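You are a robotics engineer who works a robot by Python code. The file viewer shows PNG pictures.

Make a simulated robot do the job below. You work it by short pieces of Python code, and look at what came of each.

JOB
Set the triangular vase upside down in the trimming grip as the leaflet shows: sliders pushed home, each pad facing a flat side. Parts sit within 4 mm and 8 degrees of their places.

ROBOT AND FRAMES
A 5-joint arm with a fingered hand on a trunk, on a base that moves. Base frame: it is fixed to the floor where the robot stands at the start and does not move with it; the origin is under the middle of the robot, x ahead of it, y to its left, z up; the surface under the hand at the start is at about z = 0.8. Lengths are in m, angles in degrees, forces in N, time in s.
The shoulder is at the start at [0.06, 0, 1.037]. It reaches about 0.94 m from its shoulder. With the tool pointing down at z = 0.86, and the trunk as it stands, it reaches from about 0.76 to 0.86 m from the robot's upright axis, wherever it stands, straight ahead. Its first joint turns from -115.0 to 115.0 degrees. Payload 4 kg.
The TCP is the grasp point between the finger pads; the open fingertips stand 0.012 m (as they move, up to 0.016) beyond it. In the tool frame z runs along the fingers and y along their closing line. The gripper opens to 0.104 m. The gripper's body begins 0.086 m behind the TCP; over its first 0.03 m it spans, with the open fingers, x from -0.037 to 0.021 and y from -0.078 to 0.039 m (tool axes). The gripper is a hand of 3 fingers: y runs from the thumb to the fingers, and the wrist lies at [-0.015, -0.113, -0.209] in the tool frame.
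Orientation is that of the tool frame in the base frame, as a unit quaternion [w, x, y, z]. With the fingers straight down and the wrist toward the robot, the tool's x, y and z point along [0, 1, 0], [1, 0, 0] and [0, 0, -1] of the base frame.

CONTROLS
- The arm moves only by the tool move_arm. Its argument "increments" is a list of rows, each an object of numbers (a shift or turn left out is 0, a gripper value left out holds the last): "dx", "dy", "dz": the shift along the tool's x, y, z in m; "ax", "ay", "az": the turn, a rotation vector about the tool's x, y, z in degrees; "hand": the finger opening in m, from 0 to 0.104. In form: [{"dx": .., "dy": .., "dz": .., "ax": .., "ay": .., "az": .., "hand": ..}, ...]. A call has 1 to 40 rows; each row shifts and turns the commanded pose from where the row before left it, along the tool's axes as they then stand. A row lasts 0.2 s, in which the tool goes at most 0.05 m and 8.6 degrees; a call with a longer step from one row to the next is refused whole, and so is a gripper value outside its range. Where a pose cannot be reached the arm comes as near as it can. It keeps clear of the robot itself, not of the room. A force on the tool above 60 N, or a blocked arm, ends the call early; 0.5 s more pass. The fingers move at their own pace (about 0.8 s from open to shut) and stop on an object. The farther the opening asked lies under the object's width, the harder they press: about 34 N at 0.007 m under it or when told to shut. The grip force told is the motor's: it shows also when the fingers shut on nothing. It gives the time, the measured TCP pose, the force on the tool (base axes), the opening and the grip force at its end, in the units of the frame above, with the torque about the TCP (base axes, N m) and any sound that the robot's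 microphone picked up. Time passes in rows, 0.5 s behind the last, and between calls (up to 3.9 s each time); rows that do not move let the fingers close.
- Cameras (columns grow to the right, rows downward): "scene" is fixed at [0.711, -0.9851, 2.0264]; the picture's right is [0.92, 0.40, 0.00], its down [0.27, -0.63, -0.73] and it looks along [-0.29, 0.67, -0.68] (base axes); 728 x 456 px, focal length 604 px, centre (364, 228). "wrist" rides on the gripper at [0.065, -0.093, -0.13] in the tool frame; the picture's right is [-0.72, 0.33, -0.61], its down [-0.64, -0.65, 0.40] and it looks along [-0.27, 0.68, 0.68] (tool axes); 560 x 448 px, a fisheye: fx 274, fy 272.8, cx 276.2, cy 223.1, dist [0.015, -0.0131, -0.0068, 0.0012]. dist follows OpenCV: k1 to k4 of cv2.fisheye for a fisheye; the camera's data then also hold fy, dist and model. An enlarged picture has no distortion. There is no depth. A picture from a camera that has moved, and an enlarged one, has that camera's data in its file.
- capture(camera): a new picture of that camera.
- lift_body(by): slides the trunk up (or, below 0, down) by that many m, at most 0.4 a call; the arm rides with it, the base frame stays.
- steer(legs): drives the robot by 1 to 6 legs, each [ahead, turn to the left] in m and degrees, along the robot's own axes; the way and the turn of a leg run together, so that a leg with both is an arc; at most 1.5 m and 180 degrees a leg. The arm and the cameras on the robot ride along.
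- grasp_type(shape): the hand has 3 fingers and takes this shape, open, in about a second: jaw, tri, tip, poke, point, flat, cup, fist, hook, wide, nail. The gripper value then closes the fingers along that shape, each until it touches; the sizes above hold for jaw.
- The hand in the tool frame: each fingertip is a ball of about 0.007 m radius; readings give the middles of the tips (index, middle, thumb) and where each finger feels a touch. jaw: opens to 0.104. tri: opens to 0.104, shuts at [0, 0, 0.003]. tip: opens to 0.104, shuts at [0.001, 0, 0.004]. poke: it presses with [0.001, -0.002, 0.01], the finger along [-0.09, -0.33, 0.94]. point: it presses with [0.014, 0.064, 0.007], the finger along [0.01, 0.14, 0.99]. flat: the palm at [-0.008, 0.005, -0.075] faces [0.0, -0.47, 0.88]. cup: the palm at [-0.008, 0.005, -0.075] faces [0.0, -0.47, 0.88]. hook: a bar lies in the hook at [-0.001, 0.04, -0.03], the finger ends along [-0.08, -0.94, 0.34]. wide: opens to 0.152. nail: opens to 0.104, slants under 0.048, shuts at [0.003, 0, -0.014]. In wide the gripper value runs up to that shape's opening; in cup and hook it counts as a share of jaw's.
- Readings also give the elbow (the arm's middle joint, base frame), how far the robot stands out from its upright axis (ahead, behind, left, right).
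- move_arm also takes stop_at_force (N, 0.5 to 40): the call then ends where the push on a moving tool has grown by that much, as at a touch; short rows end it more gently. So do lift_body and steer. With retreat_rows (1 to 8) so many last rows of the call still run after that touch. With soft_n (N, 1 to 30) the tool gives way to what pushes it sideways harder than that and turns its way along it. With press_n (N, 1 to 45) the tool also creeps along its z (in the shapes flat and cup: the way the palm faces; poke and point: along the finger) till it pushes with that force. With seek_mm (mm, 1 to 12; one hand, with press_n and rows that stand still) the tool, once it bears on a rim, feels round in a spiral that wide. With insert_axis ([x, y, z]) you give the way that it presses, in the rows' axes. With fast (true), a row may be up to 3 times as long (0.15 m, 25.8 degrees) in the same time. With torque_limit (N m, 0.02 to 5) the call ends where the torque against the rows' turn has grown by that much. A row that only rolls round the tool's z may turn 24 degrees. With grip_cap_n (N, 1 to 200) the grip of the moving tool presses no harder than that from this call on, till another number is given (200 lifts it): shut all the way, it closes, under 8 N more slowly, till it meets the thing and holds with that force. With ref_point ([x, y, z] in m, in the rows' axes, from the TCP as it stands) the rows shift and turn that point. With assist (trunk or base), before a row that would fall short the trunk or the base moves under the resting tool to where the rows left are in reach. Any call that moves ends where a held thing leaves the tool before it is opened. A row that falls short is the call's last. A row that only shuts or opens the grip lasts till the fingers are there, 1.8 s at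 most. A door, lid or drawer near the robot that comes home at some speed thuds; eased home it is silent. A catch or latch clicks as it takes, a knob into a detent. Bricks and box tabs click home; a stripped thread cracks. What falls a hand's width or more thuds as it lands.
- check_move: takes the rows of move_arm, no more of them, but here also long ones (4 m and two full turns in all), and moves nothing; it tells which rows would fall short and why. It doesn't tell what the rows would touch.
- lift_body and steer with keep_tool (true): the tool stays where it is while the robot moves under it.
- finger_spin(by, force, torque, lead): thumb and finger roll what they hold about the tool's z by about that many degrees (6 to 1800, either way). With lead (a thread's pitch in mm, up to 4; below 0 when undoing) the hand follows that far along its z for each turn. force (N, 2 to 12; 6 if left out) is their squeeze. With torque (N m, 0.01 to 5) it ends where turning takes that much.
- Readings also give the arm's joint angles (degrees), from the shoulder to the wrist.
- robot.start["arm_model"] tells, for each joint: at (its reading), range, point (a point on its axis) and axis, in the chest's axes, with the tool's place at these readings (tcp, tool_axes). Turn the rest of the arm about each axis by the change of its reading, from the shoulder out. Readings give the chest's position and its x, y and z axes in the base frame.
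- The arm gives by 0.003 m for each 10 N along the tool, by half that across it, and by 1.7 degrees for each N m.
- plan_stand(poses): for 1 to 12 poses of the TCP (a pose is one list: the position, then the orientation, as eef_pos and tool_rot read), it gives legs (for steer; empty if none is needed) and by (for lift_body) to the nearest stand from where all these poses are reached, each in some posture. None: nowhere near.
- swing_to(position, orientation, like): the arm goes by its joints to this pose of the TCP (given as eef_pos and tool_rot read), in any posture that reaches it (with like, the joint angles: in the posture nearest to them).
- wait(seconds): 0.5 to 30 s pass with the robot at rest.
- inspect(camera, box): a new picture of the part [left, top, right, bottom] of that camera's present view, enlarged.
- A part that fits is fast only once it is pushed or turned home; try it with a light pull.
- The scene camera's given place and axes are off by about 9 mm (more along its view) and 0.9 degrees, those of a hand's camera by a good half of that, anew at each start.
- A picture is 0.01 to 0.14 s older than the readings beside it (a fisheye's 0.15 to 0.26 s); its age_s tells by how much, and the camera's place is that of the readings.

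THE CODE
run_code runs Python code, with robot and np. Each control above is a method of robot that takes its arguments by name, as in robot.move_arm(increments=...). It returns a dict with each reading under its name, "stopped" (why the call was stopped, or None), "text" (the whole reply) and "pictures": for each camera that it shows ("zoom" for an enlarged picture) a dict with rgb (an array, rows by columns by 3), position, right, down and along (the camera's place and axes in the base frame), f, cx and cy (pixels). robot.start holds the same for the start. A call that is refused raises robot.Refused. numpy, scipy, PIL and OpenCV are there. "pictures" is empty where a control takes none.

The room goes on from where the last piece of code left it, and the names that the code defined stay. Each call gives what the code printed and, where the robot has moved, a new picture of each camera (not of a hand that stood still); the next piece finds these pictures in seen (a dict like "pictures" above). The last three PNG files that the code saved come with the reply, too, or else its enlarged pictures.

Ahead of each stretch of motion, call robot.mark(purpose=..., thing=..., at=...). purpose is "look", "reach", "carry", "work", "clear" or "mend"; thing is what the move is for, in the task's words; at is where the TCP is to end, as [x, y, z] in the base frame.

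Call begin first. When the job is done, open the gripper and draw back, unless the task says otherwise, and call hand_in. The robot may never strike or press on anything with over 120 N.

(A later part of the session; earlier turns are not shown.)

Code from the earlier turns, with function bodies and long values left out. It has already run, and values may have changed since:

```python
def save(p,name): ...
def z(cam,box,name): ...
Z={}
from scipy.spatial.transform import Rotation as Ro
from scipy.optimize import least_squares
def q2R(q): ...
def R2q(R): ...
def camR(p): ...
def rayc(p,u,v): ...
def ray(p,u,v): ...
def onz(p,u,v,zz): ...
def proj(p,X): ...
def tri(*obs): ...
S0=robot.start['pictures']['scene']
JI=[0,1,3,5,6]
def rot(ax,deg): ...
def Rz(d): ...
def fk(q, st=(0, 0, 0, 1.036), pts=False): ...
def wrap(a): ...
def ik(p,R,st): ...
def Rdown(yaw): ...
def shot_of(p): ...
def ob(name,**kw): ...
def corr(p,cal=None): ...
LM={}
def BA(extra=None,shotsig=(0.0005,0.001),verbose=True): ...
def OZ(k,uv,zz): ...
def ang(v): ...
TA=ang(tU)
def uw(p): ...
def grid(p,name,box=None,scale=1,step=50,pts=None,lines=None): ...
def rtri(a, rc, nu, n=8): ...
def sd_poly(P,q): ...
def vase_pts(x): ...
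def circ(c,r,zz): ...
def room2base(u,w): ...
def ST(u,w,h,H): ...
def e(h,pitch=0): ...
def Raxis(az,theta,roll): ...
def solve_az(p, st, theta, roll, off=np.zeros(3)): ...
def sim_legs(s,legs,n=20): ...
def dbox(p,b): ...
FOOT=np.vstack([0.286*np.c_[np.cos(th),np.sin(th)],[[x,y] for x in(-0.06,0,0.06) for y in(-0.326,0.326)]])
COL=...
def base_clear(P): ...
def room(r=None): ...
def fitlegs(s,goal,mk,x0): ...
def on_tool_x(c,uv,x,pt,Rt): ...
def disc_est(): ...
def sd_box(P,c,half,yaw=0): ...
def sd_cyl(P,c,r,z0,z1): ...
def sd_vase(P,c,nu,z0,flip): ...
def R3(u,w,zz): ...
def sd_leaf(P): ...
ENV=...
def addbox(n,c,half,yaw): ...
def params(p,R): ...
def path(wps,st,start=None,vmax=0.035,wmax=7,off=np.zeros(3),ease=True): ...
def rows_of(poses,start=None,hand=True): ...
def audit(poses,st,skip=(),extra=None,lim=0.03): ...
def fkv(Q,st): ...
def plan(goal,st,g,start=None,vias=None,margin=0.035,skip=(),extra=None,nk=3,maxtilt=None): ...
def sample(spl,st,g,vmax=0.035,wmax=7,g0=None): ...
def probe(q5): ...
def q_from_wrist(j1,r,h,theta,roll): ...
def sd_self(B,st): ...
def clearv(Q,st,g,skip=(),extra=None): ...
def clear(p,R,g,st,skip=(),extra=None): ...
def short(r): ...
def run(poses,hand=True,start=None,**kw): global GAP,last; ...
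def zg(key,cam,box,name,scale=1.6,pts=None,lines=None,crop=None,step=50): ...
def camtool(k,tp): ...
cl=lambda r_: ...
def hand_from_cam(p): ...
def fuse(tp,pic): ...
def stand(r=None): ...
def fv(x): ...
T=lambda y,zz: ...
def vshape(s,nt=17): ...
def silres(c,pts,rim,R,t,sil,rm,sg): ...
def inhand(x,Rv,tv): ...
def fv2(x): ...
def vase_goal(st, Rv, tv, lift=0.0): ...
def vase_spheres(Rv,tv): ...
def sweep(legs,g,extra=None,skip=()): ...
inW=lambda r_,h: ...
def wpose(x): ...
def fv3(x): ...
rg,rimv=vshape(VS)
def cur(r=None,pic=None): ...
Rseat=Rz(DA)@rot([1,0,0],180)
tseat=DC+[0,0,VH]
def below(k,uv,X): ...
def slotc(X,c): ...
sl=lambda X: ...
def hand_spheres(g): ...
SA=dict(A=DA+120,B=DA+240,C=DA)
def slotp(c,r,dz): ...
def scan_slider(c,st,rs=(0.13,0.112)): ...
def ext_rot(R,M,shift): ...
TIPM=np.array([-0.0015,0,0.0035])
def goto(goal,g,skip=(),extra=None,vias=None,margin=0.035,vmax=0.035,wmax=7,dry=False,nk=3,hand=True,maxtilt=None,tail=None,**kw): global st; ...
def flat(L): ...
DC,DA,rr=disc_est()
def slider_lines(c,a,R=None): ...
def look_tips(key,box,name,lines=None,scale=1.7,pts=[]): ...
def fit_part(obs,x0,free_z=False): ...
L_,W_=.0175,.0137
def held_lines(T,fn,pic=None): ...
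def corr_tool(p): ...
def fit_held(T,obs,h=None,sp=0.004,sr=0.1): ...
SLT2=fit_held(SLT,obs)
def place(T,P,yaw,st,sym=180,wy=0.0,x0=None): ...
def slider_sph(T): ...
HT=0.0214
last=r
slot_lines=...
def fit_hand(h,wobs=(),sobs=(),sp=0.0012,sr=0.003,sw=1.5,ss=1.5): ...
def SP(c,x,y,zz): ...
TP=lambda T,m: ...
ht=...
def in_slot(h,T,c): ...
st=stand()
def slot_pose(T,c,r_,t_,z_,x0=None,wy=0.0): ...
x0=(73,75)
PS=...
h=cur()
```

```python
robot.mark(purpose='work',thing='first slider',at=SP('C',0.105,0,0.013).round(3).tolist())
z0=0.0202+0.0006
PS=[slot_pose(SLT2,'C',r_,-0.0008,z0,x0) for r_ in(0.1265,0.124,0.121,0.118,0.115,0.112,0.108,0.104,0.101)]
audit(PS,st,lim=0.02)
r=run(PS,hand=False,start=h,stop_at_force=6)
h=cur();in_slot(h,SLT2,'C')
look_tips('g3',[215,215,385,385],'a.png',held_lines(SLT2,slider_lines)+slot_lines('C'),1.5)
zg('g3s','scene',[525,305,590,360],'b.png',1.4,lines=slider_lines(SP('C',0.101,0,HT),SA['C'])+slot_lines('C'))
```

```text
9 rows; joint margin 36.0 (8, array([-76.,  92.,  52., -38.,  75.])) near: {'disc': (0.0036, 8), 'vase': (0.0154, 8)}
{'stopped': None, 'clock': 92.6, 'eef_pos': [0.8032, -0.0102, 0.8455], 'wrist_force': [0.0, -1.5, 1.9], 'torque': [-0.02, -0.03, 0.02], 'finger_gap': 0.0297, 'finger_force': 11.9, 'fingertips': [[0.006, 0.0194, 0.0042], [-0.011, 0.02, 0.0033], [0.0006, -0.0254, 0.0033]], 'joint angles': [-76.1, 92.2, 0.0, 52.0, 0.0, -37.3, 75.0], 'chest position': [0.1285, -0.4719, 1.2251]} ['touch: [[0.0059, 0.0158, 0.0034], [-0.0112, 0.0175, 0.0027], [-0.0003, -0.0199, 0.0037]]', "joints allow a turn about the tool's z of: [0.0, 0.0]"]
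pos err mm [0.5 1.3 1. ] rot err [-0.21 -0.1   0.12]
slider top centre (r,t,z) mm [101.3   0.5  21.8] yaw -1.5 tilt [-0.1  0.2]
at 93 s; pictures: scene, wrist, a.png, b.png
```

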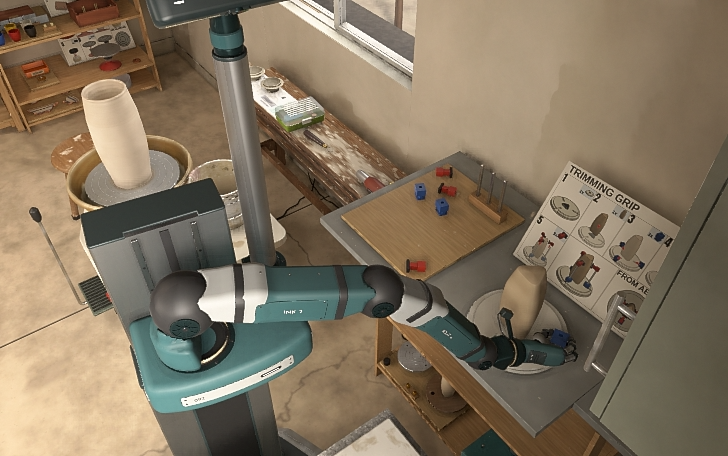

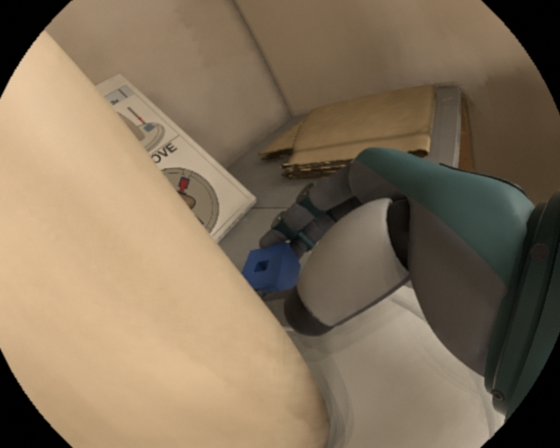

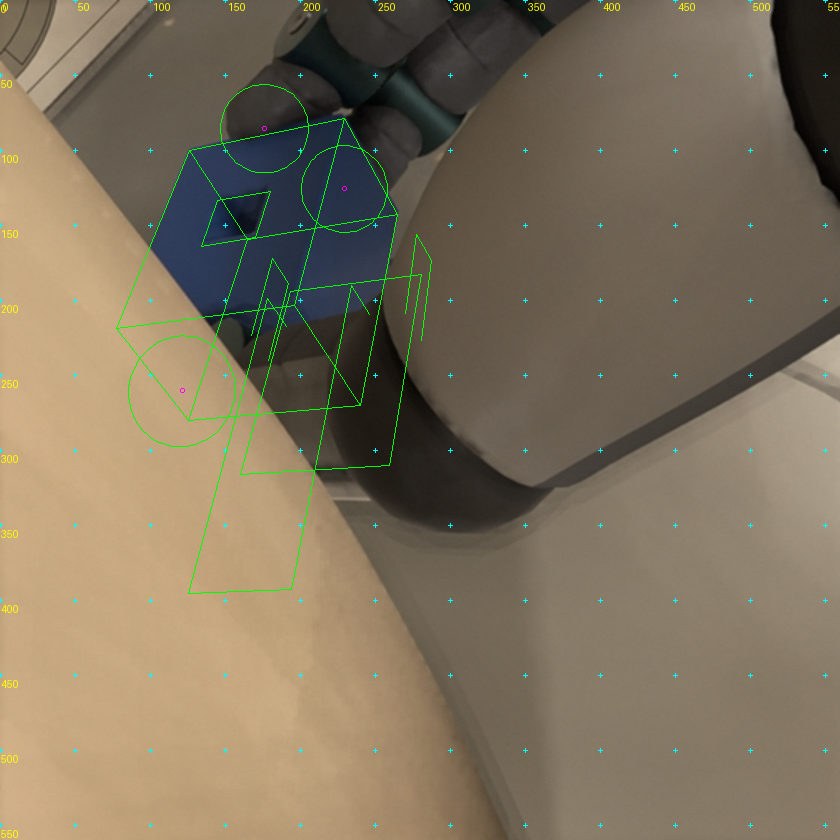

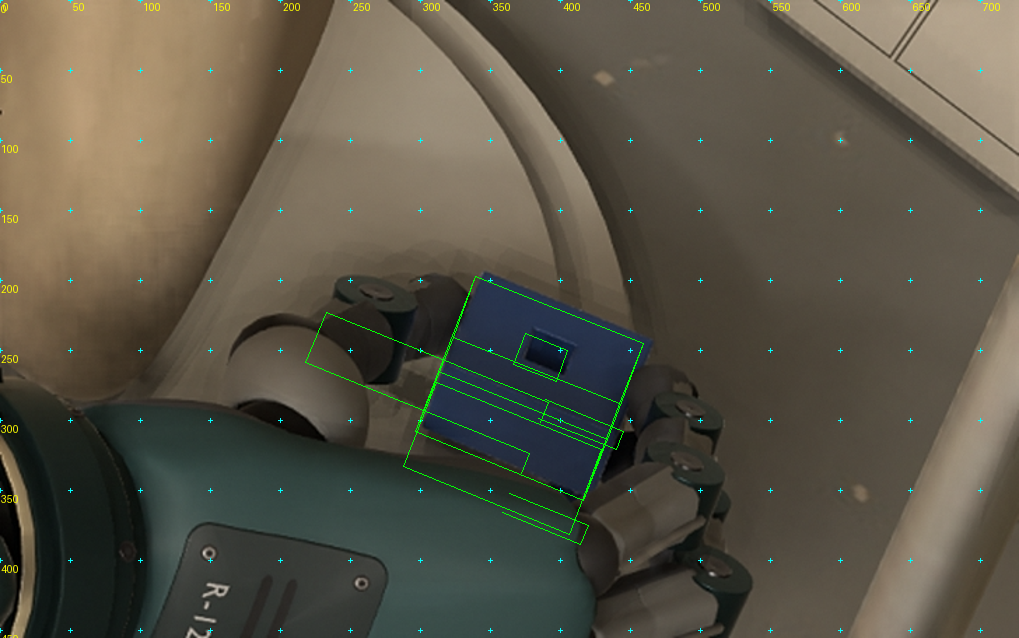

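```python
def add_slider(c,r_): addbox('sl'+c,SP(c,r_,0,HT/2),[L_,W_,HT/2],SA[c])
for g in(0.07,0.085,0.104):
    tipT=np.array([0,-g/2-0.007,0.003])
    for thv,rl in[(73,75),(66,66),(60,62)]:
        o=[]
        for r_ in(0.102,0.076):
            P=SP('C',r_+L_+0.007+(0.004 if r_>0.1 else 0),-0.003,0.011);R_=solve_az(P,st,thv,rl,tipT)[1];p_=P-R_@tipT;add_slider('C',r_);D,q,m=clear(p_,R_,g,st)
            o.append((None if q is None else round(q[3]),{k:round(v*1000,1) for k,v in D.items() if v<0.03}))
        print(g,thv,rl,o)
```

```text
0.07 73 75 [(25, {'table': 26.5, 'disc': 13.1, 'vase': 29.8, 'slC': 1.2}), (42, {'table': 26.5, 'disc': 4.2, 'vase': 24.6, 'slC': -2.4})]
0.07 66 66 [(28, {'table': 29.9, 'disc': 13.1, 'vase': 19.5, 'slC': 1.8}), (44, {'table': 29.9, 'disc': 4.2, 'vase': 8.9, 'slC': -1.9})]
0.07 60 62 [(23, {'table': 28.2, 'disc': 13.1, 'vase': 19.0, 'slC': 2.5}), (42, {'table': 28.2, 'disc': 4.2, 'vase': 1.2, 'slC': -1.2})]
0.085 73 75 [(18, {'table': 26.8, 'disc': 13.1, 'slC': 3.2}), (40, {'table': 26.8, 'disc': 4.2, 'vase': 26.3, 'slC': -0.5})]
0.085 66 66 [(22, {'disc': 13.1, 'vase': 24.8, 'slC': 3.8}), (42, {'disc': 4.2, 'vase': 11.3, 'slC': -0.1})]
0.085 60 62 [(None, {}), (39, {'table': 28.5, 'disc': 4.2, 'vase': 5.2, 'slC': -0.1})]
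0.104 73 75 [(None, {}), (37, {'table': 27.3, 'disc': 4.2, 'vase': 29.4, 'slC': -0.0})]
0.104 66 66 [(None, {}), (38, {'disc': 4.2, 'vase': 15.5, 'slC': -0.1})]
0.104 60 62 [(None, {}), (35, {'table': 29.0, 'disc': 4.2, 'vase': 11.3, 'slC': -0.1})]
at 93 s; pictures: none, as the robot has not moved
```

```python
add_slider('C',0.102);g=0.08;tipT=np.array([0,-g/2-0.007,0.003]);thv,rl=73,75
def tip_pose(P,thv,rl,tipT,g):
    R_=solve_az(P,st,thv,rl,tipT)[1];return (P-R_@tipT,R_,g)
h=cur();pa=tip_pose(SP('C',0.134,-0.003,0.033),thv,rl,tipT,g);pb=tip_pose(SP('C',0.1315,-0.003,0.011),thv,rl,tipT,g)
up=h[0]+[0,0,0.024]+0.002*e(SA['C'])
P1=[(h[0],h[1],0.048),(h[0]+[0,0,0.008],h[1],0.048),(h[0]+[0,0,0.019]+0.001*e(SA['C']),h[1],0.048)]
GAP=0.048;P2=path([(up+0.015*e(SA['C'])+[0,0,0.003],thv,rl,0.048),(pa[0],thv,rl,0.08),(pb[0],thv,rl,0.08)],st,start=P1[-1][:2],vmax=0.018)
P2=[(p,R,0.048 if i<2 else (0.064 if i==2 else 0.08)) for i,(p,R,_) in enumerate(P2)]
PS=P1+P2;audit(PS,st,lim=0.02);print([round(clear(*p,st)[0]['slC']*1000) for p in PS])
t=robot.check_move(increments=rows_of(PS,h))['text'];print(t)
if 'every row' in t:
    r=run(PS,start=h,grip_cap_n=25)
    zg('g3s','scene',[525,300,605,365],'b.png',1.4,lines=slider_lines(SP('C',0.102,0,HT),SA['C']))
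    look_tips('g3',[195,280,355,440],'a.png',slider_lines(SP('C',0.102,0,HT),SA['C']),1.5)
```

```text
11 rows; joint margin 17.6 (10, array([-72., 107.,  20., -20.,  75.])) near: {'disc': (0.0066, 0), 'vase': (0.0131, 1), 'slC': (0.0035, 10)}
[4, 4, 8, 9, 12, 12, 11, 9, 9, 5, 4]
every row is in reach
fingertips at the last pose, as now bent (base frame): [[0.896, -0.035, 0.848], [0.894, -0.042, 0.833], [0.852, -0.023, 0.842]]
{'stopped': None, 'clock': 96.7, 'eef_pos': [0.8763, -0.0331, 0.8433], 'wrist_force': [0.8, -0.7, -0.3], 'torque': [0.0, 0.0, -0.03], 'finger_gap': 0.0787, 'finger_force': 0.2, 'fingertips': [[0.0063, 0.0462, 0.0039], [-0.0112, 0.0468, 0.0041], [0.0002, -0.0476, 0.0026]], 'joint angles': [-71.9, 107.3, 0.0, 19.1, 0.0, -19.1, 75.0], 'chest position': [0.1286, -0.4717, 1.2251]} ["joints allow a turn about the tool's z of: [0.0, 0.0]"]
pos err mm [ 1.8 -0.4  0.3] rot err [-0.17  0.15 -0.1 ]
at 97 s; pictures: scene, wrist, b.png, a.png
```

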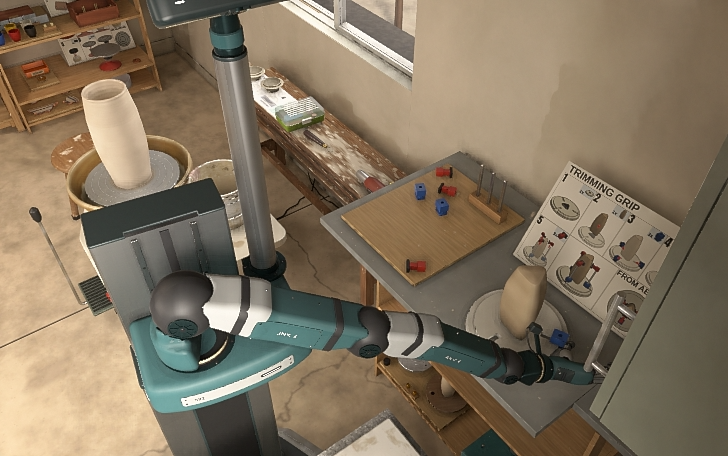

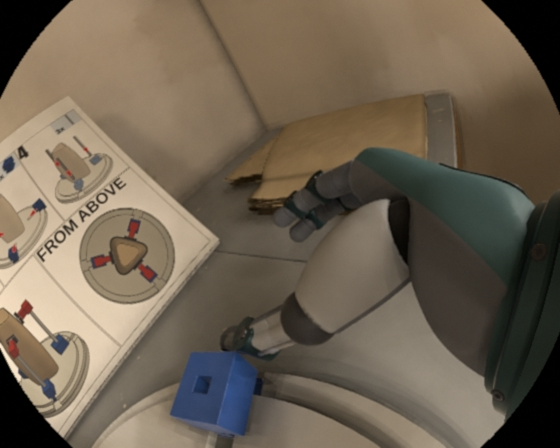

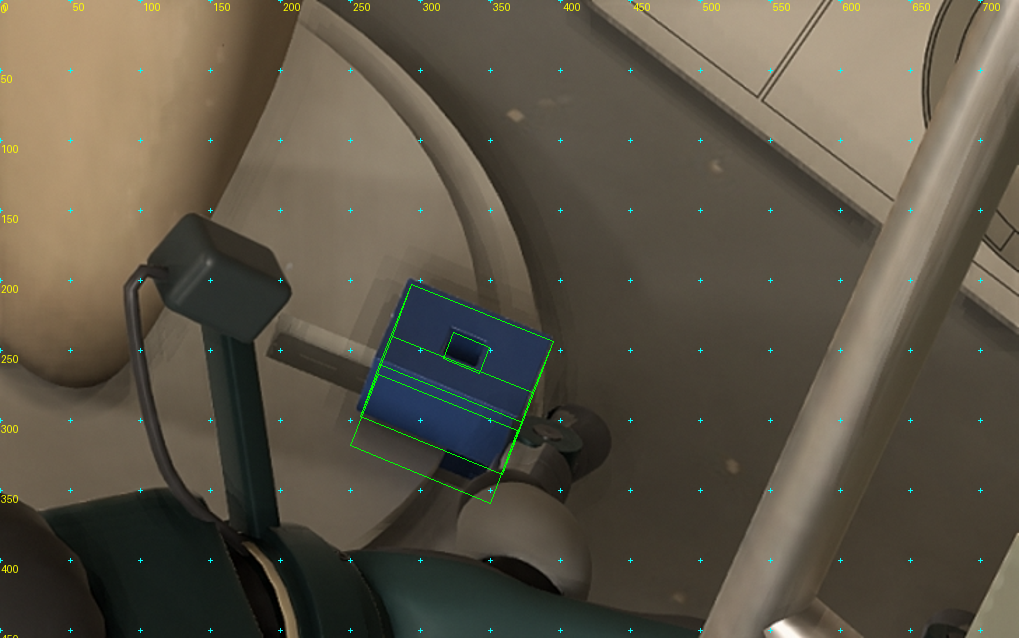

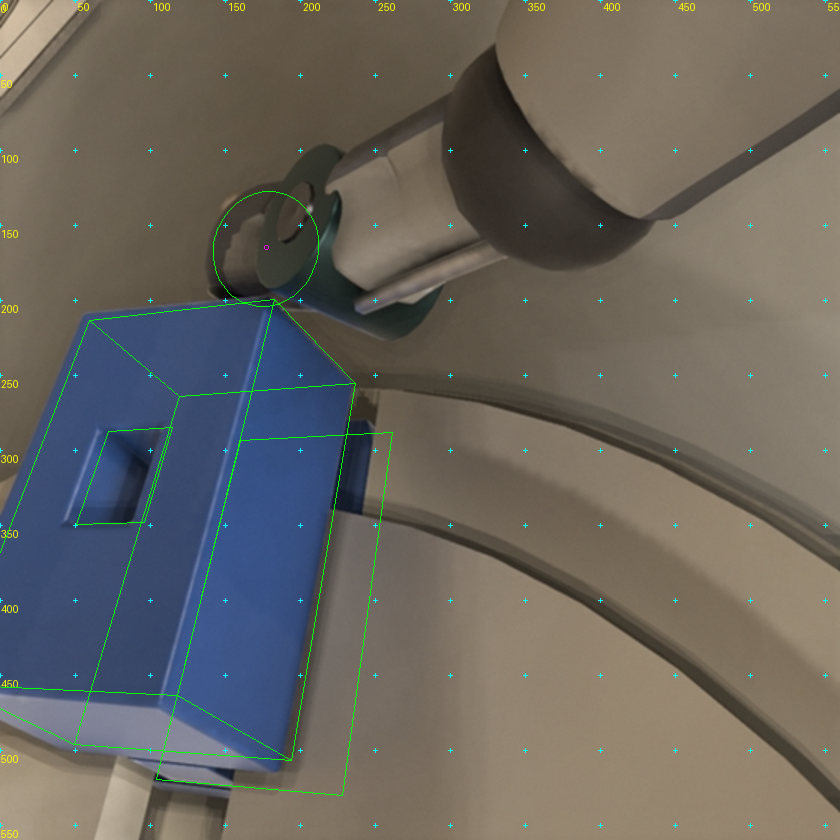

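```python
h=cur()
PS=[tip_pose(SP('C',r_,-0.002,0.011),thv,rl,tipT,g) for r_ in np.arange(0.128,0.091,-0.004)]
r=run(PS,hand=False,start=h,stop_at_force=14)
h=cur();print('thumb tip',slotc(h[0]+h[1]@np.array(last['fingertips'][2]),'C'))
zg('g3s','scene',[515,300,595,365],'b.png',1.4,lines=slider_lines(SP('C',0.076,0,HT),SA['C']))
look_tips('g3',[165,290,325,448],'a.png',slider_lines(SP('C',0.076,0,HT),SA['C'])+slot_lines('C'),1.5)
```

```text
{'stopped': None, 'clock': 99.2, 'eef_pos': [0.8365, -0.03, 0.8438], 'wrist_force': [8.1, -3.5, -0.1], 'torque': [0.0, 0.02, 0.05], 'finger_gap': 0.0774, 'finger_force': 0.1, 'fingertips': [[0.0063, 0.0462, 0.0039], [-0.0112, 0.0468, 0.0041], [0.0, -0.0439, 0.0034]], 'joint angles': [-73.7, 95.8, 0.0, 44.1, 0.0, -33.3, 75.3], 'chest position': [0.1291, -0.4711, 1.2244]} ['touch: [-, -, [0.0015, -0.0528, -0.0077]]', "joints allow a turn about the tool's z of: [0.0, 0.0]"]
pos err mm [ 1.3 -2.5 -0.5] rot err [ 0.43 -0.06 -0.14]
thumb tip [96.4 -4.5 10.4]
at 100 s; pictures: scene, wrist, b.png, a.png
```

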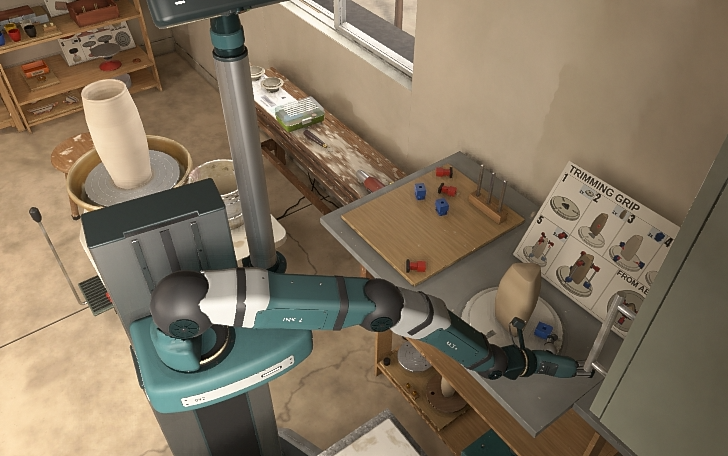

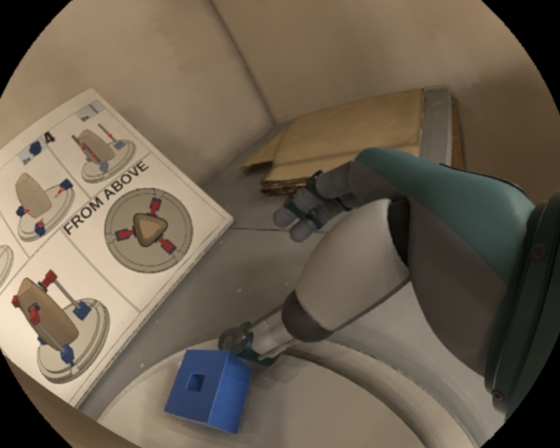

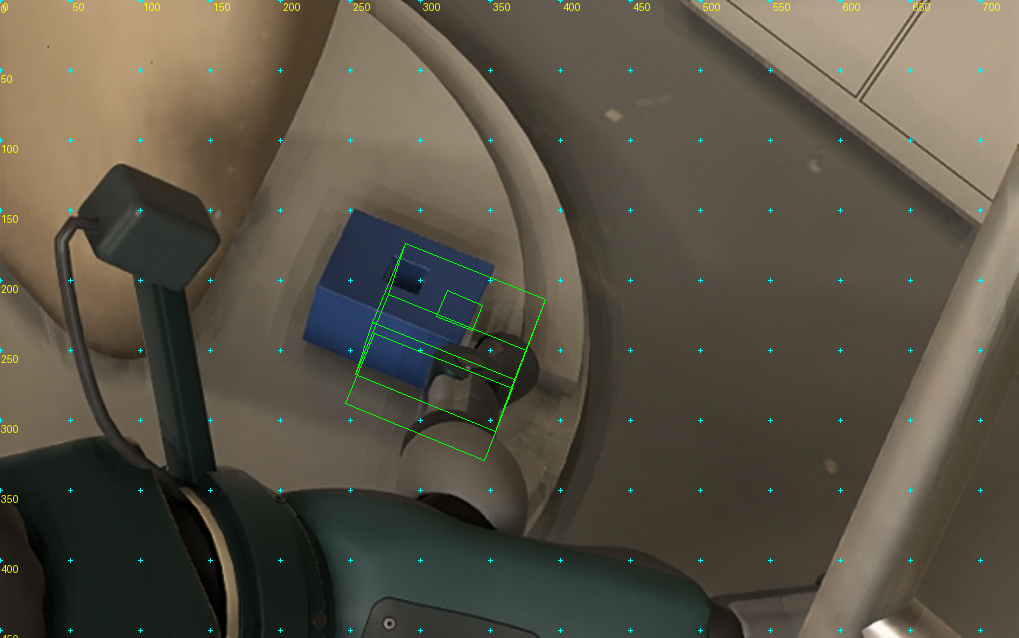

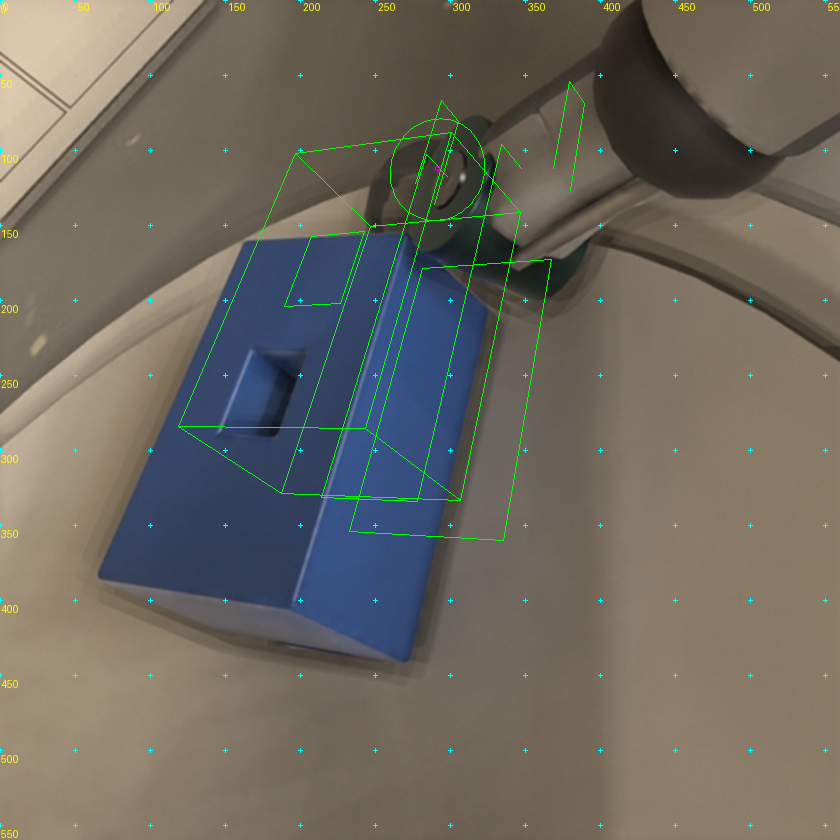

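```python
print(r['text'])
r2=robot.capture(camera='wrist');print({k:v for k,v in r2.items() if k!='pictures'},r2['pictures']['wrist']['position'],r2['pictures']['wrist']['age_s'],seen['wrist']['position'],seen['wrist']['age_s'],Z['g3']['position'])
disc_lines=lambda:[circ(DC,0.1055,DC[2]),circ(DC,0.122,DC[2]-0.007),circ(DC,0.1257,DC[2]-0.0136)]+slot_lines('A')+slot_lines('B')+slot_lines('C')
zg('d17','scene',[455,255,580,380],'b.png',2,lines=disc_lines()+[cl(r_@Rseat.T+tseat) for r_ in rg[::16]],crop=[130,0,600,456])
look_tips('g3',[150,300,310,448],'a.png',[],1.6)
```

```text
clock: 99.2
eef_pos: [0.8365, -0.03, 0.8438]
tool_rot: [-0.325, 0.664, 0.497, 0.454]
wrist_force: [8.1, -3.5, -0.1]
torque: [0.0, 0.02, 0.05]
finger_gap: 0.0774
finger_force: 0.1
shape: jaw
fingertips: [[0.0063, 0.0462, 0.0039], [-0.0112, 0.0468, 0.0041], [0.0, -0.0439, 0.0034]]
touch: [-, -, [0.0015, -0.0528, -0.0077]]
joint angles: [-73.7, 95.8, 0.0, 44.1, 0.0, -33.3, 75.3]
elbow: [0.453, -0.3247, 1.156]
joints allow a turn about the tool's z of: [0.0, 0.0]
trunk travel left (down, up): [-0.738, 0.252]
robot x, y, heading: [0.1331, -0.4716, -40.4]
stands out: [0.337, 0.286, 0.831, 0.326]
chest position: [0.1291, -0.4711, 1.2244]
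chest axes: [[0.7621, -0.6474, -0.0007], [0.6474, 0.7621, -0.0006], [0.0009, 0.0, 1.0]]
{'stopped': None, 'text': 'taken', 'taken': ''} [ 0.7186 -0.0928  0.9502] 0.169 [ 0.7186 -0.0928  0.9502] 0.169 [ 0.7186 -0.0928  0.9502]
at 100 s; pictures: b.png, a.png
```

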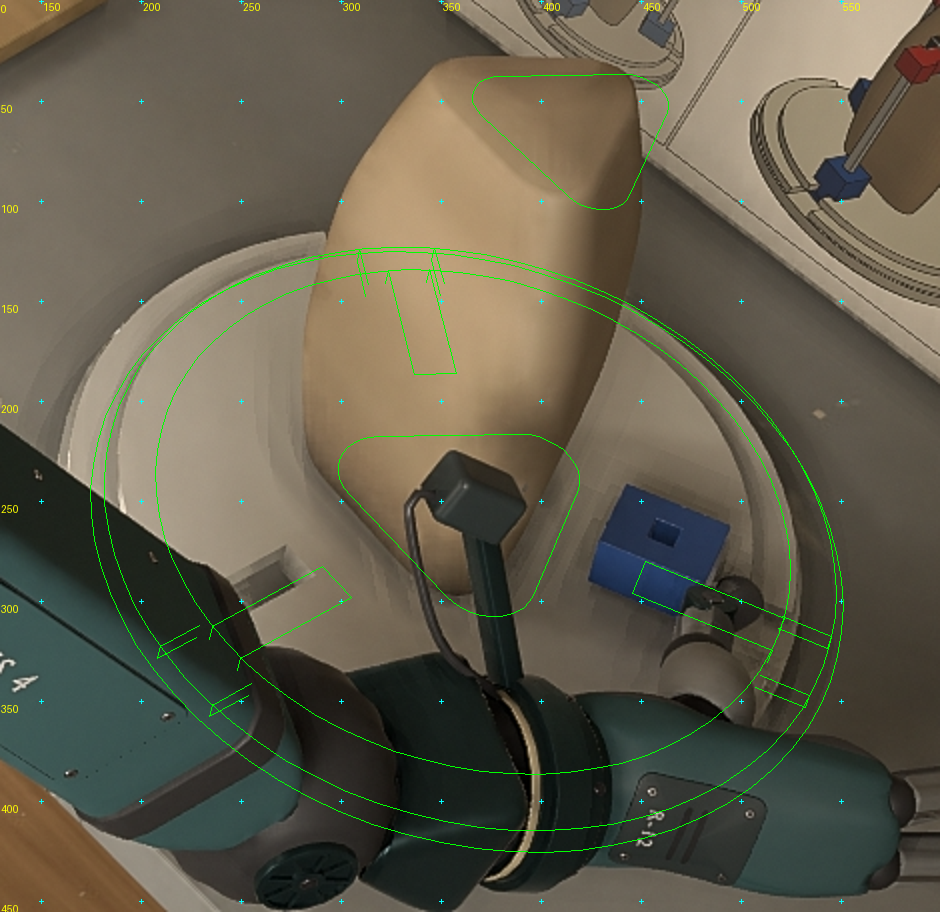

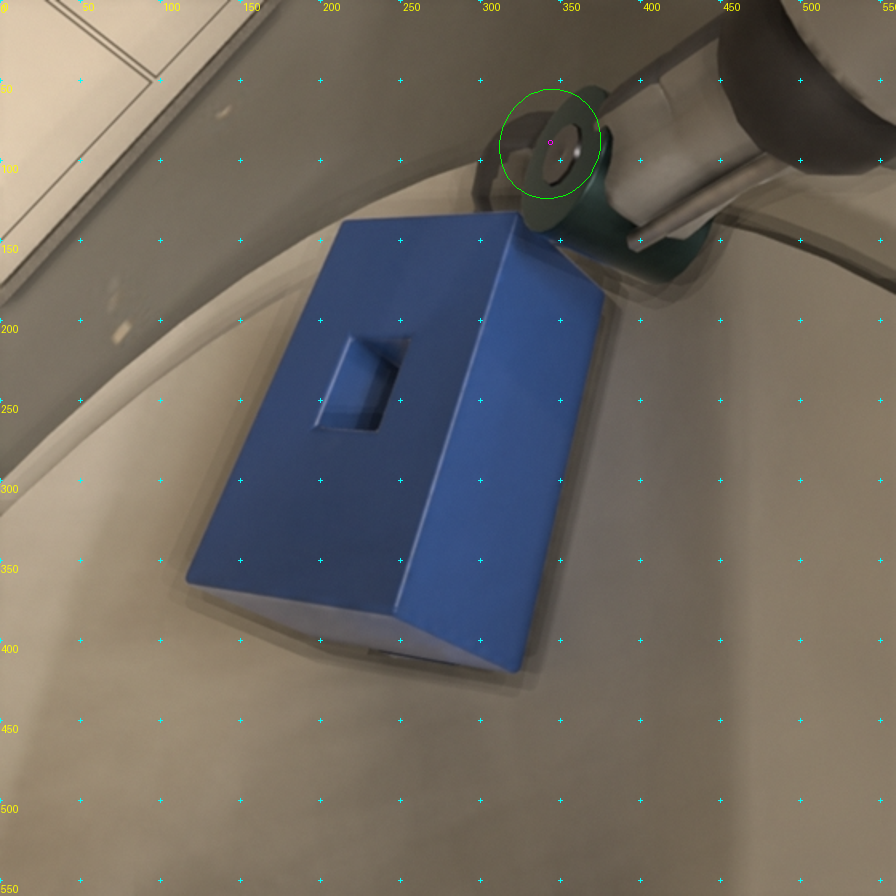

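```python
def fit_disc(obs,edge=()):
    global DC,DA,SA
    C={k:corr(Z[k]) for k in {o[0] for o in obs}|{o[0] for o in edge}};off=dict(A=120,B=240,C=0)
    def f(x):
        c=np.r_[x[:2],DC[2]];r=[proj(C[k],c+Rz(x[2]+off[s_])@np.array(m))[0]-uv for k,s_,m,uv in obs]
        r.append([(np.linalg.norm((onz(C[k],*uv,DC[2]+dz)-c)[:2])-rad)*C[k]['f']/np.linalg.norm(c-C[k]['position'])*0.8 for k,rad,dz,uv in edge]);return np.concatenate(r)
    s=least_squares(f,np.r_[DC[:2],DA],x_scale=[.001,.001,.5],loss='soft_l1');print('disc moved mm',((s.x[:2]-DC[:2])*1000).round(1),'turned',round(s.x[2]-DA,2),'res',f(s.x).round(1))
    DC=np.r_[s.x[:2],DC[2]];DA=s.x[2];SA=dict(A=DA+120,B=DA+240,C=DA)
DC0=DC.copy();DA0=DA
fit_disc([('d17','B',(.0583,-.0073,0),(272,273)),('d17','B',(.0583,.0073,0),(286,289)),('d17','A',(.1212,.0135,-.007),(292,115))],[('d17',.1055,0,(511,270)),('d17',.1055,0,(490,215)),('d17',.1055,0,(450,170)),('d17',.1055,0,(187,225)),('d17',.1055,0,(215,160)),('d17',.1055,0,(260,133))])
x,res=fit_part([('g3s',(-L_,W_,0),(252,149)),('g3s',(L_,W_,0),(353,190)),('g3s',(-L_,-W_,0),(226,204)),('g3s',(0,0,0),(290,196))],np.r_[SP('C',0.076,0,HT+0.0005),SA['C']]);print(slotc(np.r_[x[:2],DC[2]],'C'),x[3]-SA['C'],res)
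add_slider('C',0.075)
def scan_slider(c,st,rs=(0.128,0.10,0.076)):
    out=[]
    for thv in range(10,92,3):
        for rl in range(-168,169,6):
            az,R=solve_az(slotp(c,0.11,0.0125),st,thv,rl);y=R[:,1]@Rz(SA[c])
            k=0 if abs(y[0])>abs(y[1]) else 1;dev=np.degrees(np.arccos(abs(y[k])))
            if dev>14: continue
            Q=[ik(slotp(c,r,0.0145),solve_az(slotp(c,r,0.0145),st,thv,rl)[1],st) for r in rs]
            if min(q[2] for q in Q)<5: continue
            D=clearv(np.array([q[0][JI] for q in Q]),st,(0.035,0.0274)[k],skip=('s1','s2'))[0]
            out.append((round(float(dev),1),thv,rl,'along' if k==0 else 'across',round(float(az-TA),1),(D['vase']*1000).round().tolist(),round(float(D['disc'].min())*1000),round(np.degrees(np.arcsin(-y[2]))),round(np.degrees(np.arctan(y[1-k]/y[k])))))
    return out
for c in 'AB':
    for sd in[(0.0,-0.08,10),(0.15,-0.08,10),(0.33,-0.07,15),(0.33,-0.3,10)]:
        o=scan_slider(c,ST(*sd,1.225));print(c,sd,'all the way:',sorted([x for x in o if min(x[5])>=10 and x[6]>=0])[:2],'\n     part:',sorted([x for x in o if min(x[5][:2])>=15 and x[6]>=0])[:1])
```

```text
disc moved mm [-13.8   3.8] turned 0.1 res [ 0.2 -1.   0.4 -1.8 -0.4 -0.2  4.5  1.1  0.8  1.7  2.1  1.6]
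[75.6  0.8  0. ] -1.5564659816470892 [ 0.9 -0.5 -1.5 -0.1  1.2 -0.2 -0.6  0.8]
A (0.0, -0.08, 10) all the way: [(1.4, 37, -12, 'across', 47.3, [63.0, 37.0, 12.0], 3, 1, -1), (2.7, 40, -12, 'across', 47.3, [66.0, 38.0, 13.0], 4, -2, -1)] 
     part: [(1.4, 37, -12, 'across', 47.3, [63.0, 37.0, 12.0], 3, 1, -1)]
A (0.15, -0.08, 10) all the way: [(12.7, 40, -12, 'across', 58.5, [53.0, 31.0, 12.0], 4, -2, -13), (13.6, 43, -12, 'across', 58.5, [54.0, 33.0, 13.0], 3, -5, -13)] 
     part: [(2.2, 37, 0, 'across', 57.7, [45.0, 23.0, 1.0], 4, 0, -2)]
A (0.33, -0.07, 15) all the way: [(12.3, 85, -84, 'along', 80.8, [59.0, 32.0, 10.0], 2, -2, -12), (13.9, 79, -78, 'along', 80.5, [59.0, 32.0, 10.0], 2, -3, -14)] 
     part: [(11.9, 85, -90, 'along', 81.0, [58.0, 32.0, 9.0], 0, 3, -11)]
A (0.33, -0.3, 10) all the way: [] 
     part: [(8.6, 88, -90, 'along', 84.0, [57.0, 31.0, 8.0], 0, 1, -9)]
B (0.0, -0.08, 10) all the way: [(3.1, 49, 42, 'across', 27.9, [81.0, 52.0, 27.0], 0, -3, 0), (4.5, 43, 36, 'across', 28.0, [80.0, 51.0, 26.0], 0, 0, -4)] 
     part: [(3.1, 49, 42, 'across', 27.9, [81.0, 52.0, 27.0], 0, -3, 0)]
B (0.15, -0.08, 10) all the way: [(6.6, 55, 48, 'across', 36.0, [79.0, 50.0, 26.0], 0, -5, -4), (6.8, 61, 54, 'across', 35.9, [81.0, 52.0, 27.0], 0, -7, 0)] 
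     part: [(6.6, 55, 48, 'across', 36.0, [79.0, 50.0, 26.0], 0, -5, -4)]
B (0.33, -0.07, 15) all the way: [] 
     part: []
B (0.33, -0.3, 10) all the way: [] 
     part: [(12.5, 52, -24, 'along', 70.3, [43.0, 15.0, -9.0], 0, -12, 4)]
at 100 s; pictures: none, as the robot has not moved
```

```python
print('wheel table corner',tri((corr(S0),285,232),(corr(Z['W4']),72,56)));X=tri((corr(S0),285,232),(corr(Z['W4']),72,56))[0];print(uw(X))
for uv in[(125,318),(216,274),(285,233)]: print(uw(OZ('S',uv,X[2])))
c1=np.mean([LM['s1_%d'%i] for i in range(4)],0);a1=ang(LM['s1_3']-LM['s1_0']+LM['s1_2']-LM['s1_1'])
c2=np.mean([LM['s2_%d'%i] for i in range(4)],0);a2=ang(LM['s2_3']-LM['s2_0']+LM['s2_2']-LM['s2_1']);print(c1,a1,c2,a2)
def rail(u,H=1.225): return ST(u,-0.06+(u-0.15)*np.tan(np.radians(6)),6,H)
def eval_grip(c,cs,as_,u2,thv,rl,out=0.004,zc=-0.0085):
    s2_=rail(u2);P=SP(c,0.11+out,0,HT+zc);az2,R2=solve_az(P,s2_,thv,rl,TIPM);Rs=R2.T@Rz(SA[c]);T=(TIPM-Rs@[out,0,zc],Rs)
    tp=(np.array([[0.006,0.0207,0.004],[-0.011,0.0207,0.004],[0,-0.0207,0.003]])-T[0])@Rs
    Q=[ik(*place(T,SP(c,r_,0,HT),SA[c],s2_,x0=(thv,rl))[:2],s2_)[0][JI] for r_ in(0.128,0.076)];D=clearv(np.array(Q),s2_,0.0274,skip=('s1','s2'))[0]
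    us=np.arange(-0.1,0.4,0.01);ye=[(as_+az2-solve_az(cs,rail(u),thv,rl,T[0])[0]-SA[c]+90)%180-90 for u in us];u1=np.interp(0,ye[::-1],us[::-1])
    y=Rs[1];print(c,'u2',u2,'th/roll',thv,rl,'u1',round(u1,3),'skew',round(np.degrees(np.arctan(y[0]/y[1]))),'incl',round(np.degrees(np.arcsin(-y[2]))),'tips r,z',(tp[:,[0,2]]*1000).round().tolist(),'vase',(D['vase']*1000).round(),'disc',round(D['disc'].min()*1000,1))
for u2 in(0.12,0.16,0.2):
    for thv,rl in[(37,0),(37,-6),(37,-12)]: eval_grip('A',c1,a1,u2,thv,rl,zc=-0.009)
for u2 in(0.08,0.12,0.16):
    for thv,rl in[(46,38),(43,38),(40,36),(43,42)]: eval_grip('B',c2,a2,u2,thv,rl,out=0,zc=-0.008)
```

```text
wheel table corner (array([-0.2075,  0.4062,  0.427 ]), [0.0084, 0.0084])
[-0.386  0.243]
[-0.349 -0.398]
[-0.353 -0.066]
[-0.392  0.24 ]
[0.3936 0.3407 0.8494] -48.26417460056229 [0.3104 0.3816 0.8493] -58.13693860429881
A u2 0.12 th/roll 37 0 u1 -0.071 skew 0 incl 0 tips r,z [[11.0, -10.0], [-6.0, -10.0], [6.0, -8.0]] vase [54.  5.] disc 5.0
A u2 0.12 th/roll 37 -6 u1 -0.071 skew -5 incl 0 tips r,z [[13.0, -10.0], [-4.0, -9.0], [4.0, -9.0]] vase [57. 13.] disc 4.5
A u2 0.12 th/roll 37 -12 u1 -0.07 skew -10 incl 1 tips r,z [[15.0, -11.0], [-2.0, -9.0], [2.0, -8.0]] vase [61. 17.] disc 3.9
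A u2 0.16 th/roll 37 0 u1 -0.035 skew -3 incl 0 tips r,z [[12.0, -10.0], [-4.0, -10.0], [5.0, -8.0]] vase [50.  6.] disc 5.0
A u2 0.16 th/roll 37 -6 u1 -0.035 skew -8 incl 0 tips r,z [[14.0, -10.0], [-3.0, -9.0], [3.0, -9.0]] vase [54. 11.] disc 4.5
A u2 0.16 th/roll 37 -12 u1 -0.035 skew -13 incl 1 tips r,z [[16.0, -11.0], [-1.0, -9.0], [1.0, -8.0]] vase [57. 14.] disc 3.9
A u2 0.2 th/roll 37 0 u1 0.002 skew -6 incl 0 tips r,z [[14.0, -10.0], [-3.0, -10.0], [3.0, -8.0]] vase [46.  6.] disc 5.0
A u2 0.2 th/roll 37 -6 u1 0.002 skew -11 incl 0 tips r,z [[15.0, -10.0], [-1.0, -9.0], [1.0, -9.0]] vase [50.  8.] disc 4.5
A u2 0.2 th/roll 37 -12 u1 0.002 skew -17 incl 1 tips r,z [[17.0, -11.0], [1.0, -9.0], [-0.0, -8.0]] vase [53. 11.] disc 3.9
B u2 0.08 th/roll 46 38 u1 0.125 skew -6 incl -2 tips r,z [[-9.0, -4.0], [6.0, -12.0], [1.0, -8.0]] vase [79. 25.] disc 2.6
B u2 0.08 th/roll 43 38 u1 0.125 skew -6 incl 1 tips r,z [[-9.0, -6.0], [6.0, -13.0], [1.0, -7.0]] vase [79. 25.] disc 1.9
B u2 0.08 th/roll 40 36 u1 0.125 skew -8 incl 3 tips r,z [[-10.0, -7.0], [6.0, -13.0], [2.0, -6.0]] vase [78. 25.] disc 1.5
B u2 0.08 th/roll 43 42 u1 0.125 skew -3 incl 2 tips r,z [[-8.0, -6.0], [7.0, -14.0], [0.0, -6.0]] vase [80. 26.] disc 1.0
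B u2 0.12 th/roll 46 38 u1 0.144 skew -8 incl -2 tips r,z [[-10.0, -4.0], [5.0, -12.0], [2.0, -8.0]] vase [78. 24.] disc 2.6
B u2 0.12 th/roll 43 38 u1 0.144 skew -8 incl 1 tips r,z [[-10.0, -6.0], [5.0, -13.0], [2.0, -7.0]] vase [78. 25.] disc 1.9
B u2 0.12 th/roll 40 36 u1 0.144 skew -10 incl 3 tips r,z [[-11.0, -7.0], [5.0, -13.0], [2.0, -6.0]] vase [78. 24.] disc 1.5
B u2 0.12 th/roll 43 42 u1 0.143 skew -5 incl 2 tips r,z [[-9.0, -6.0], [6.0, -14.0], [1.0, -6.0]] vase [79. 26.] disc 1.0
B u2 0.16 th/roll 46 38 u1 0.165 skew -10 incl -2 tips r,z [[-11.0, -4.0], [4.0, -12.0], [3.0, -8.0]] vase [77. 24.] disc 2.6
B u2 0.16 th/roll 43 38 u1 0.165 skew -10 incl 1 tips r,z [[-11.0, -6.0], [5.0, -13.0], [3.0, -7.0]] vase [77. 24.] disc 1.9
B u2 0.16 th/roll 40 36 u1 0.166 skew -12 incl 3 tips r,z [[-11.0, -7.0], [4.0, -13.0], [3.0, -6.0]] vase [77. 22.] disc 1.6
B u2 0.16 th/roll 43 42 u1 0.165 skew -7 incl 2 tips r,z [[-10.0, -6.0], [6.0, -14.0], [2.0, -6.0]] vase [79. 25.] disc 1.0
at 100 s; pictures: none, as the robot has not moved
```

```python
ENV['counter']=lambda P:sd_box(P,R3(1.13,-1.065,0.5),[0.5,1,0.5],TA)
ENV['cabinet']=lambda P:sd_box(P,R3(1.3,-0.95,1.8),[0.45,1,0.5],TA)
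ENV['wheelpot']=lambda P:np.minimum(sd_cyl(P,R3(-0.8,-0.16,0),0.13,0,1.1),sd_box(P,R3(-0.7,-0.08,0.25),[0.37,0.33,0.3],TA))
def base_clear(P):
    o={}
    for u,w,h in P:
        R=Rz(h)[:2,:2];F=FOOT@R.T+[u,w];C=COL@R.T+[u,w]
        for k,v in dict(shelf=dbox(F,(0.088,0.9,0.308,0.7)),counter=dbox(F,(0.66,1.3,-2,-0.068)),wleg=min(dbox(F,(-0.9,-0.385,-0.42,-0.34)),dbox(F,(-0.9,-0.385,0.19,0.27)),dbox(F,(-0.9,-0.40,-0.42,0.27))),wtable=dbox(C[:5],(-0.9,-0.31,-0.41,0.25)),table=dbox(C[:5],(-0.045,0.82,0.19,0.8)),ctop=dbox(C,(0.625,1.3,-2,-0.062))).items(): o[k]=round(min(o.get(k,9),v),3)
    return o
addbox('s1',c1-[0,0,0.0175],[0.0175,0.0137,0.0175],a1);addbox('s2',c2-[0,0,0.0175],[0.0175,0.0137,0.0175],a2)
TIPM=np.array([-0.0015,-0.003,0.0035])
st=stand();st2=rail(-0.05,st[3]);g2=(-0.05,-0.081,6)
hov=c1+[0,0,0.17];goal=fk(ik(hov,solve_az(hov,st2,37,-6)[1],st2)[0],st);print(uw(goal[0]),goal[0][2])
h=cur();GAP=0.08
out=h[0]+0.012*e(SA['C'])+[0,0,0.012]
PS=path([(out,73,75,0.08),(R3(0.77,0.33,0.93),68,66,0.08),(goal[0],*params(*goal),0.05)],st,start=h);PS=[(p,R,0.08 if i<6 else 0.05) for i,(p,R,_) in enumerate(PS)];audit(PS,st,lim=0.04)
t=robot.check_move(increments=rows_of(PS,h))['text'];print(t)
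lg=fitlegs(room(),np.array(g2),lambda x:[[x[0],x[1]],[x[2],x[3]]],[-0.2,-45,-0.32,60]);print(np.round(lg,3),sim_legs(room(),lg)[::10].round(2))
P=sim_legs(room(),lg,12);q=ik(*goal,st)[0][JI][None];best={}
for s_ in P:
    for k,v in clearv(q,ST(*s_,st[3]),0.05)[0].items(): best[k]=min(best.get(k,9),round(float(v[0]),3))
print(base_clear(P),{k:v for k,v in best.items() if v<0.1})
```

```text
[0.714 0.159] 1.0195884882354411
18 rows; joint margin 38.7 (0, array([-73.,  96.,  43., -32.,  75.])) near: {'table': (0.0332, 0), 'disc': (0.0139, 0), 'vase': (0.0331, 0), 'slC': (0.0161, 0)}
every row is in reach
fingertips at the last pose, as now bent (base frame): [[0.726, -0.197, 1.015], [0.736, -0.211, 1.016], [0.648, -0.254, 1.018]]
[[ -0.201 -55.211]
 [ -0.305  70.78 ]] [[  0.35  -0.34  -9.57]
 [  0.26  -0.3  -37.17]
 [  0.2   -0.22 -64.78]
 [  0.1   -0.11 -29.39]
 [ -0.05  -0.08   6.  ]]
{'shelf': np.float64(0.07), 'counter': np.float64(0.021), 'wleg': np.float64(0.064), 'wtable': np.float64(0.076), 'table': np.float64(0.094), 'ctop': np.float64(0.086)} {'counter': 0.008, 'rod1': 0.094, 'vase': 0.001}
at 100 s; pictures: scene, wrist
```

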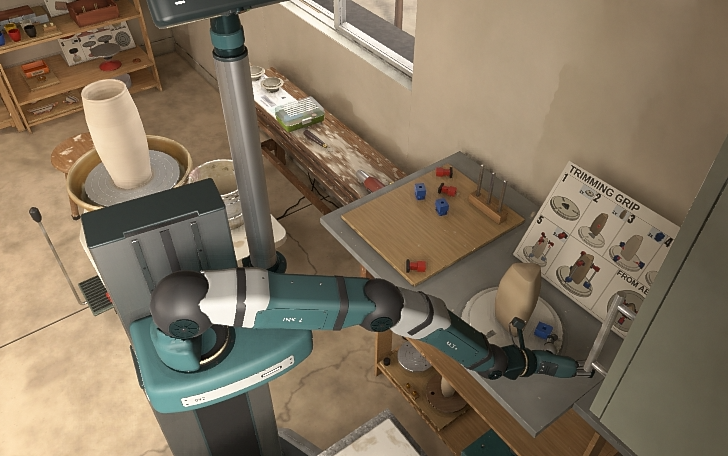

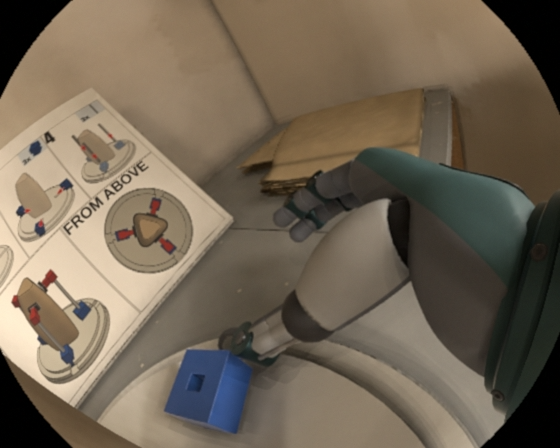

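```python
hov=c1+[0,0,0.26];goal=fk(ik(hov,solve_az(hov,st2,37,-6)[1],st2)[0],st)
PS=path([(out,73,75,0.08),(R3(0.77,0.32,0.95),66,62,0.08),(goal[0],*params(*goal),0.05)],st,start=h);PS=[(p,R,0.08 if i<6 else 0.05) for i,(p,R,_) in enumerate(PS)];audit(PS,st,lim=0.04)
t=robot.check_move(increments=rows_of(PS,h))['text'];print(t)
robot.mark(purpose='clear',thing='first slider',at=goal[0].round(3).tolist())
if 'every row' in t: r=run(PS,start=h)
lg=fitlegs(room(),np.array(g2),lambda x:[[0,x[0]],[x[1],0],[-0.08,x[2]]],[-25,-0.4,40]);print(np.round(lg,3));sweep(lg,0.05)
zg('d18','scene',[455,255,580,380],'b.png',2.2,lines=disc_lines()+[cl(r_@(Rz(DA)@rot([1,0,0],180)).T+DC+[0,0,0.1907]) for r_ in rg[::16]]+slider_lines(SP('C',0.076,0,HT),SA['C']),crop=[130,0,600,456])
```

```text
18 rows; joint margin 38.7 (0, array([-73.,  96.,  43., -32.,  75.])) near: {'table': (0.0332, 0), 'disc': (0.0139, 0), 'vase': (0.0331, 0), 'slC': (0.0161, 0)}
every row is in reach
fingertips at the last pose, as now bent (base frame): [[0.726, -0.197, 1.105], [0.736, -0.211, 1.107], [0.647, -0.254, 1.108]]
{'stopped': None, 'clock': 103.9, 'eef_pos': [0.6912, -0.2275, 1.1098], 'wrist_force': [0.0, -0.4, 1.0], 'torque': [0.03, -0.03, 0.01], 'finger_gap': 0.0495, 'finger_force': 0.1, 'fingertips': [[0.0053, 0.0325, 0.0043], [-0.0109, 0.0322, 0.004], [0.0004, -0.0331, 0.0028]], 'joint angles': [-68.0, 25.3, 0.0, 104.1, 0.0, 13.6, -6.0], 'chest position': [0.1283, -0.4718, 1.2252]} ["joints allow a turn about the tool's z of: [0.0, 0.0]"]
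pos err mm [-1.4  1.6  0.8] rot err [ 0.1  -0.06  0.19]
[[  0.    -26.441]
 [ -0.405   0.   ]
 [ -0.08   41.985]]
end [-0.05  -0.081  6.   ] {'shelf': 0.074, 'counter': 0.021, 'wleg': 0.064, 'wtable': 0.076, 'table': 0.078, 'ctop': 0.043} {'cabinet': -0.016}
at 104 s; pictures: scene, wrist, b.png
```

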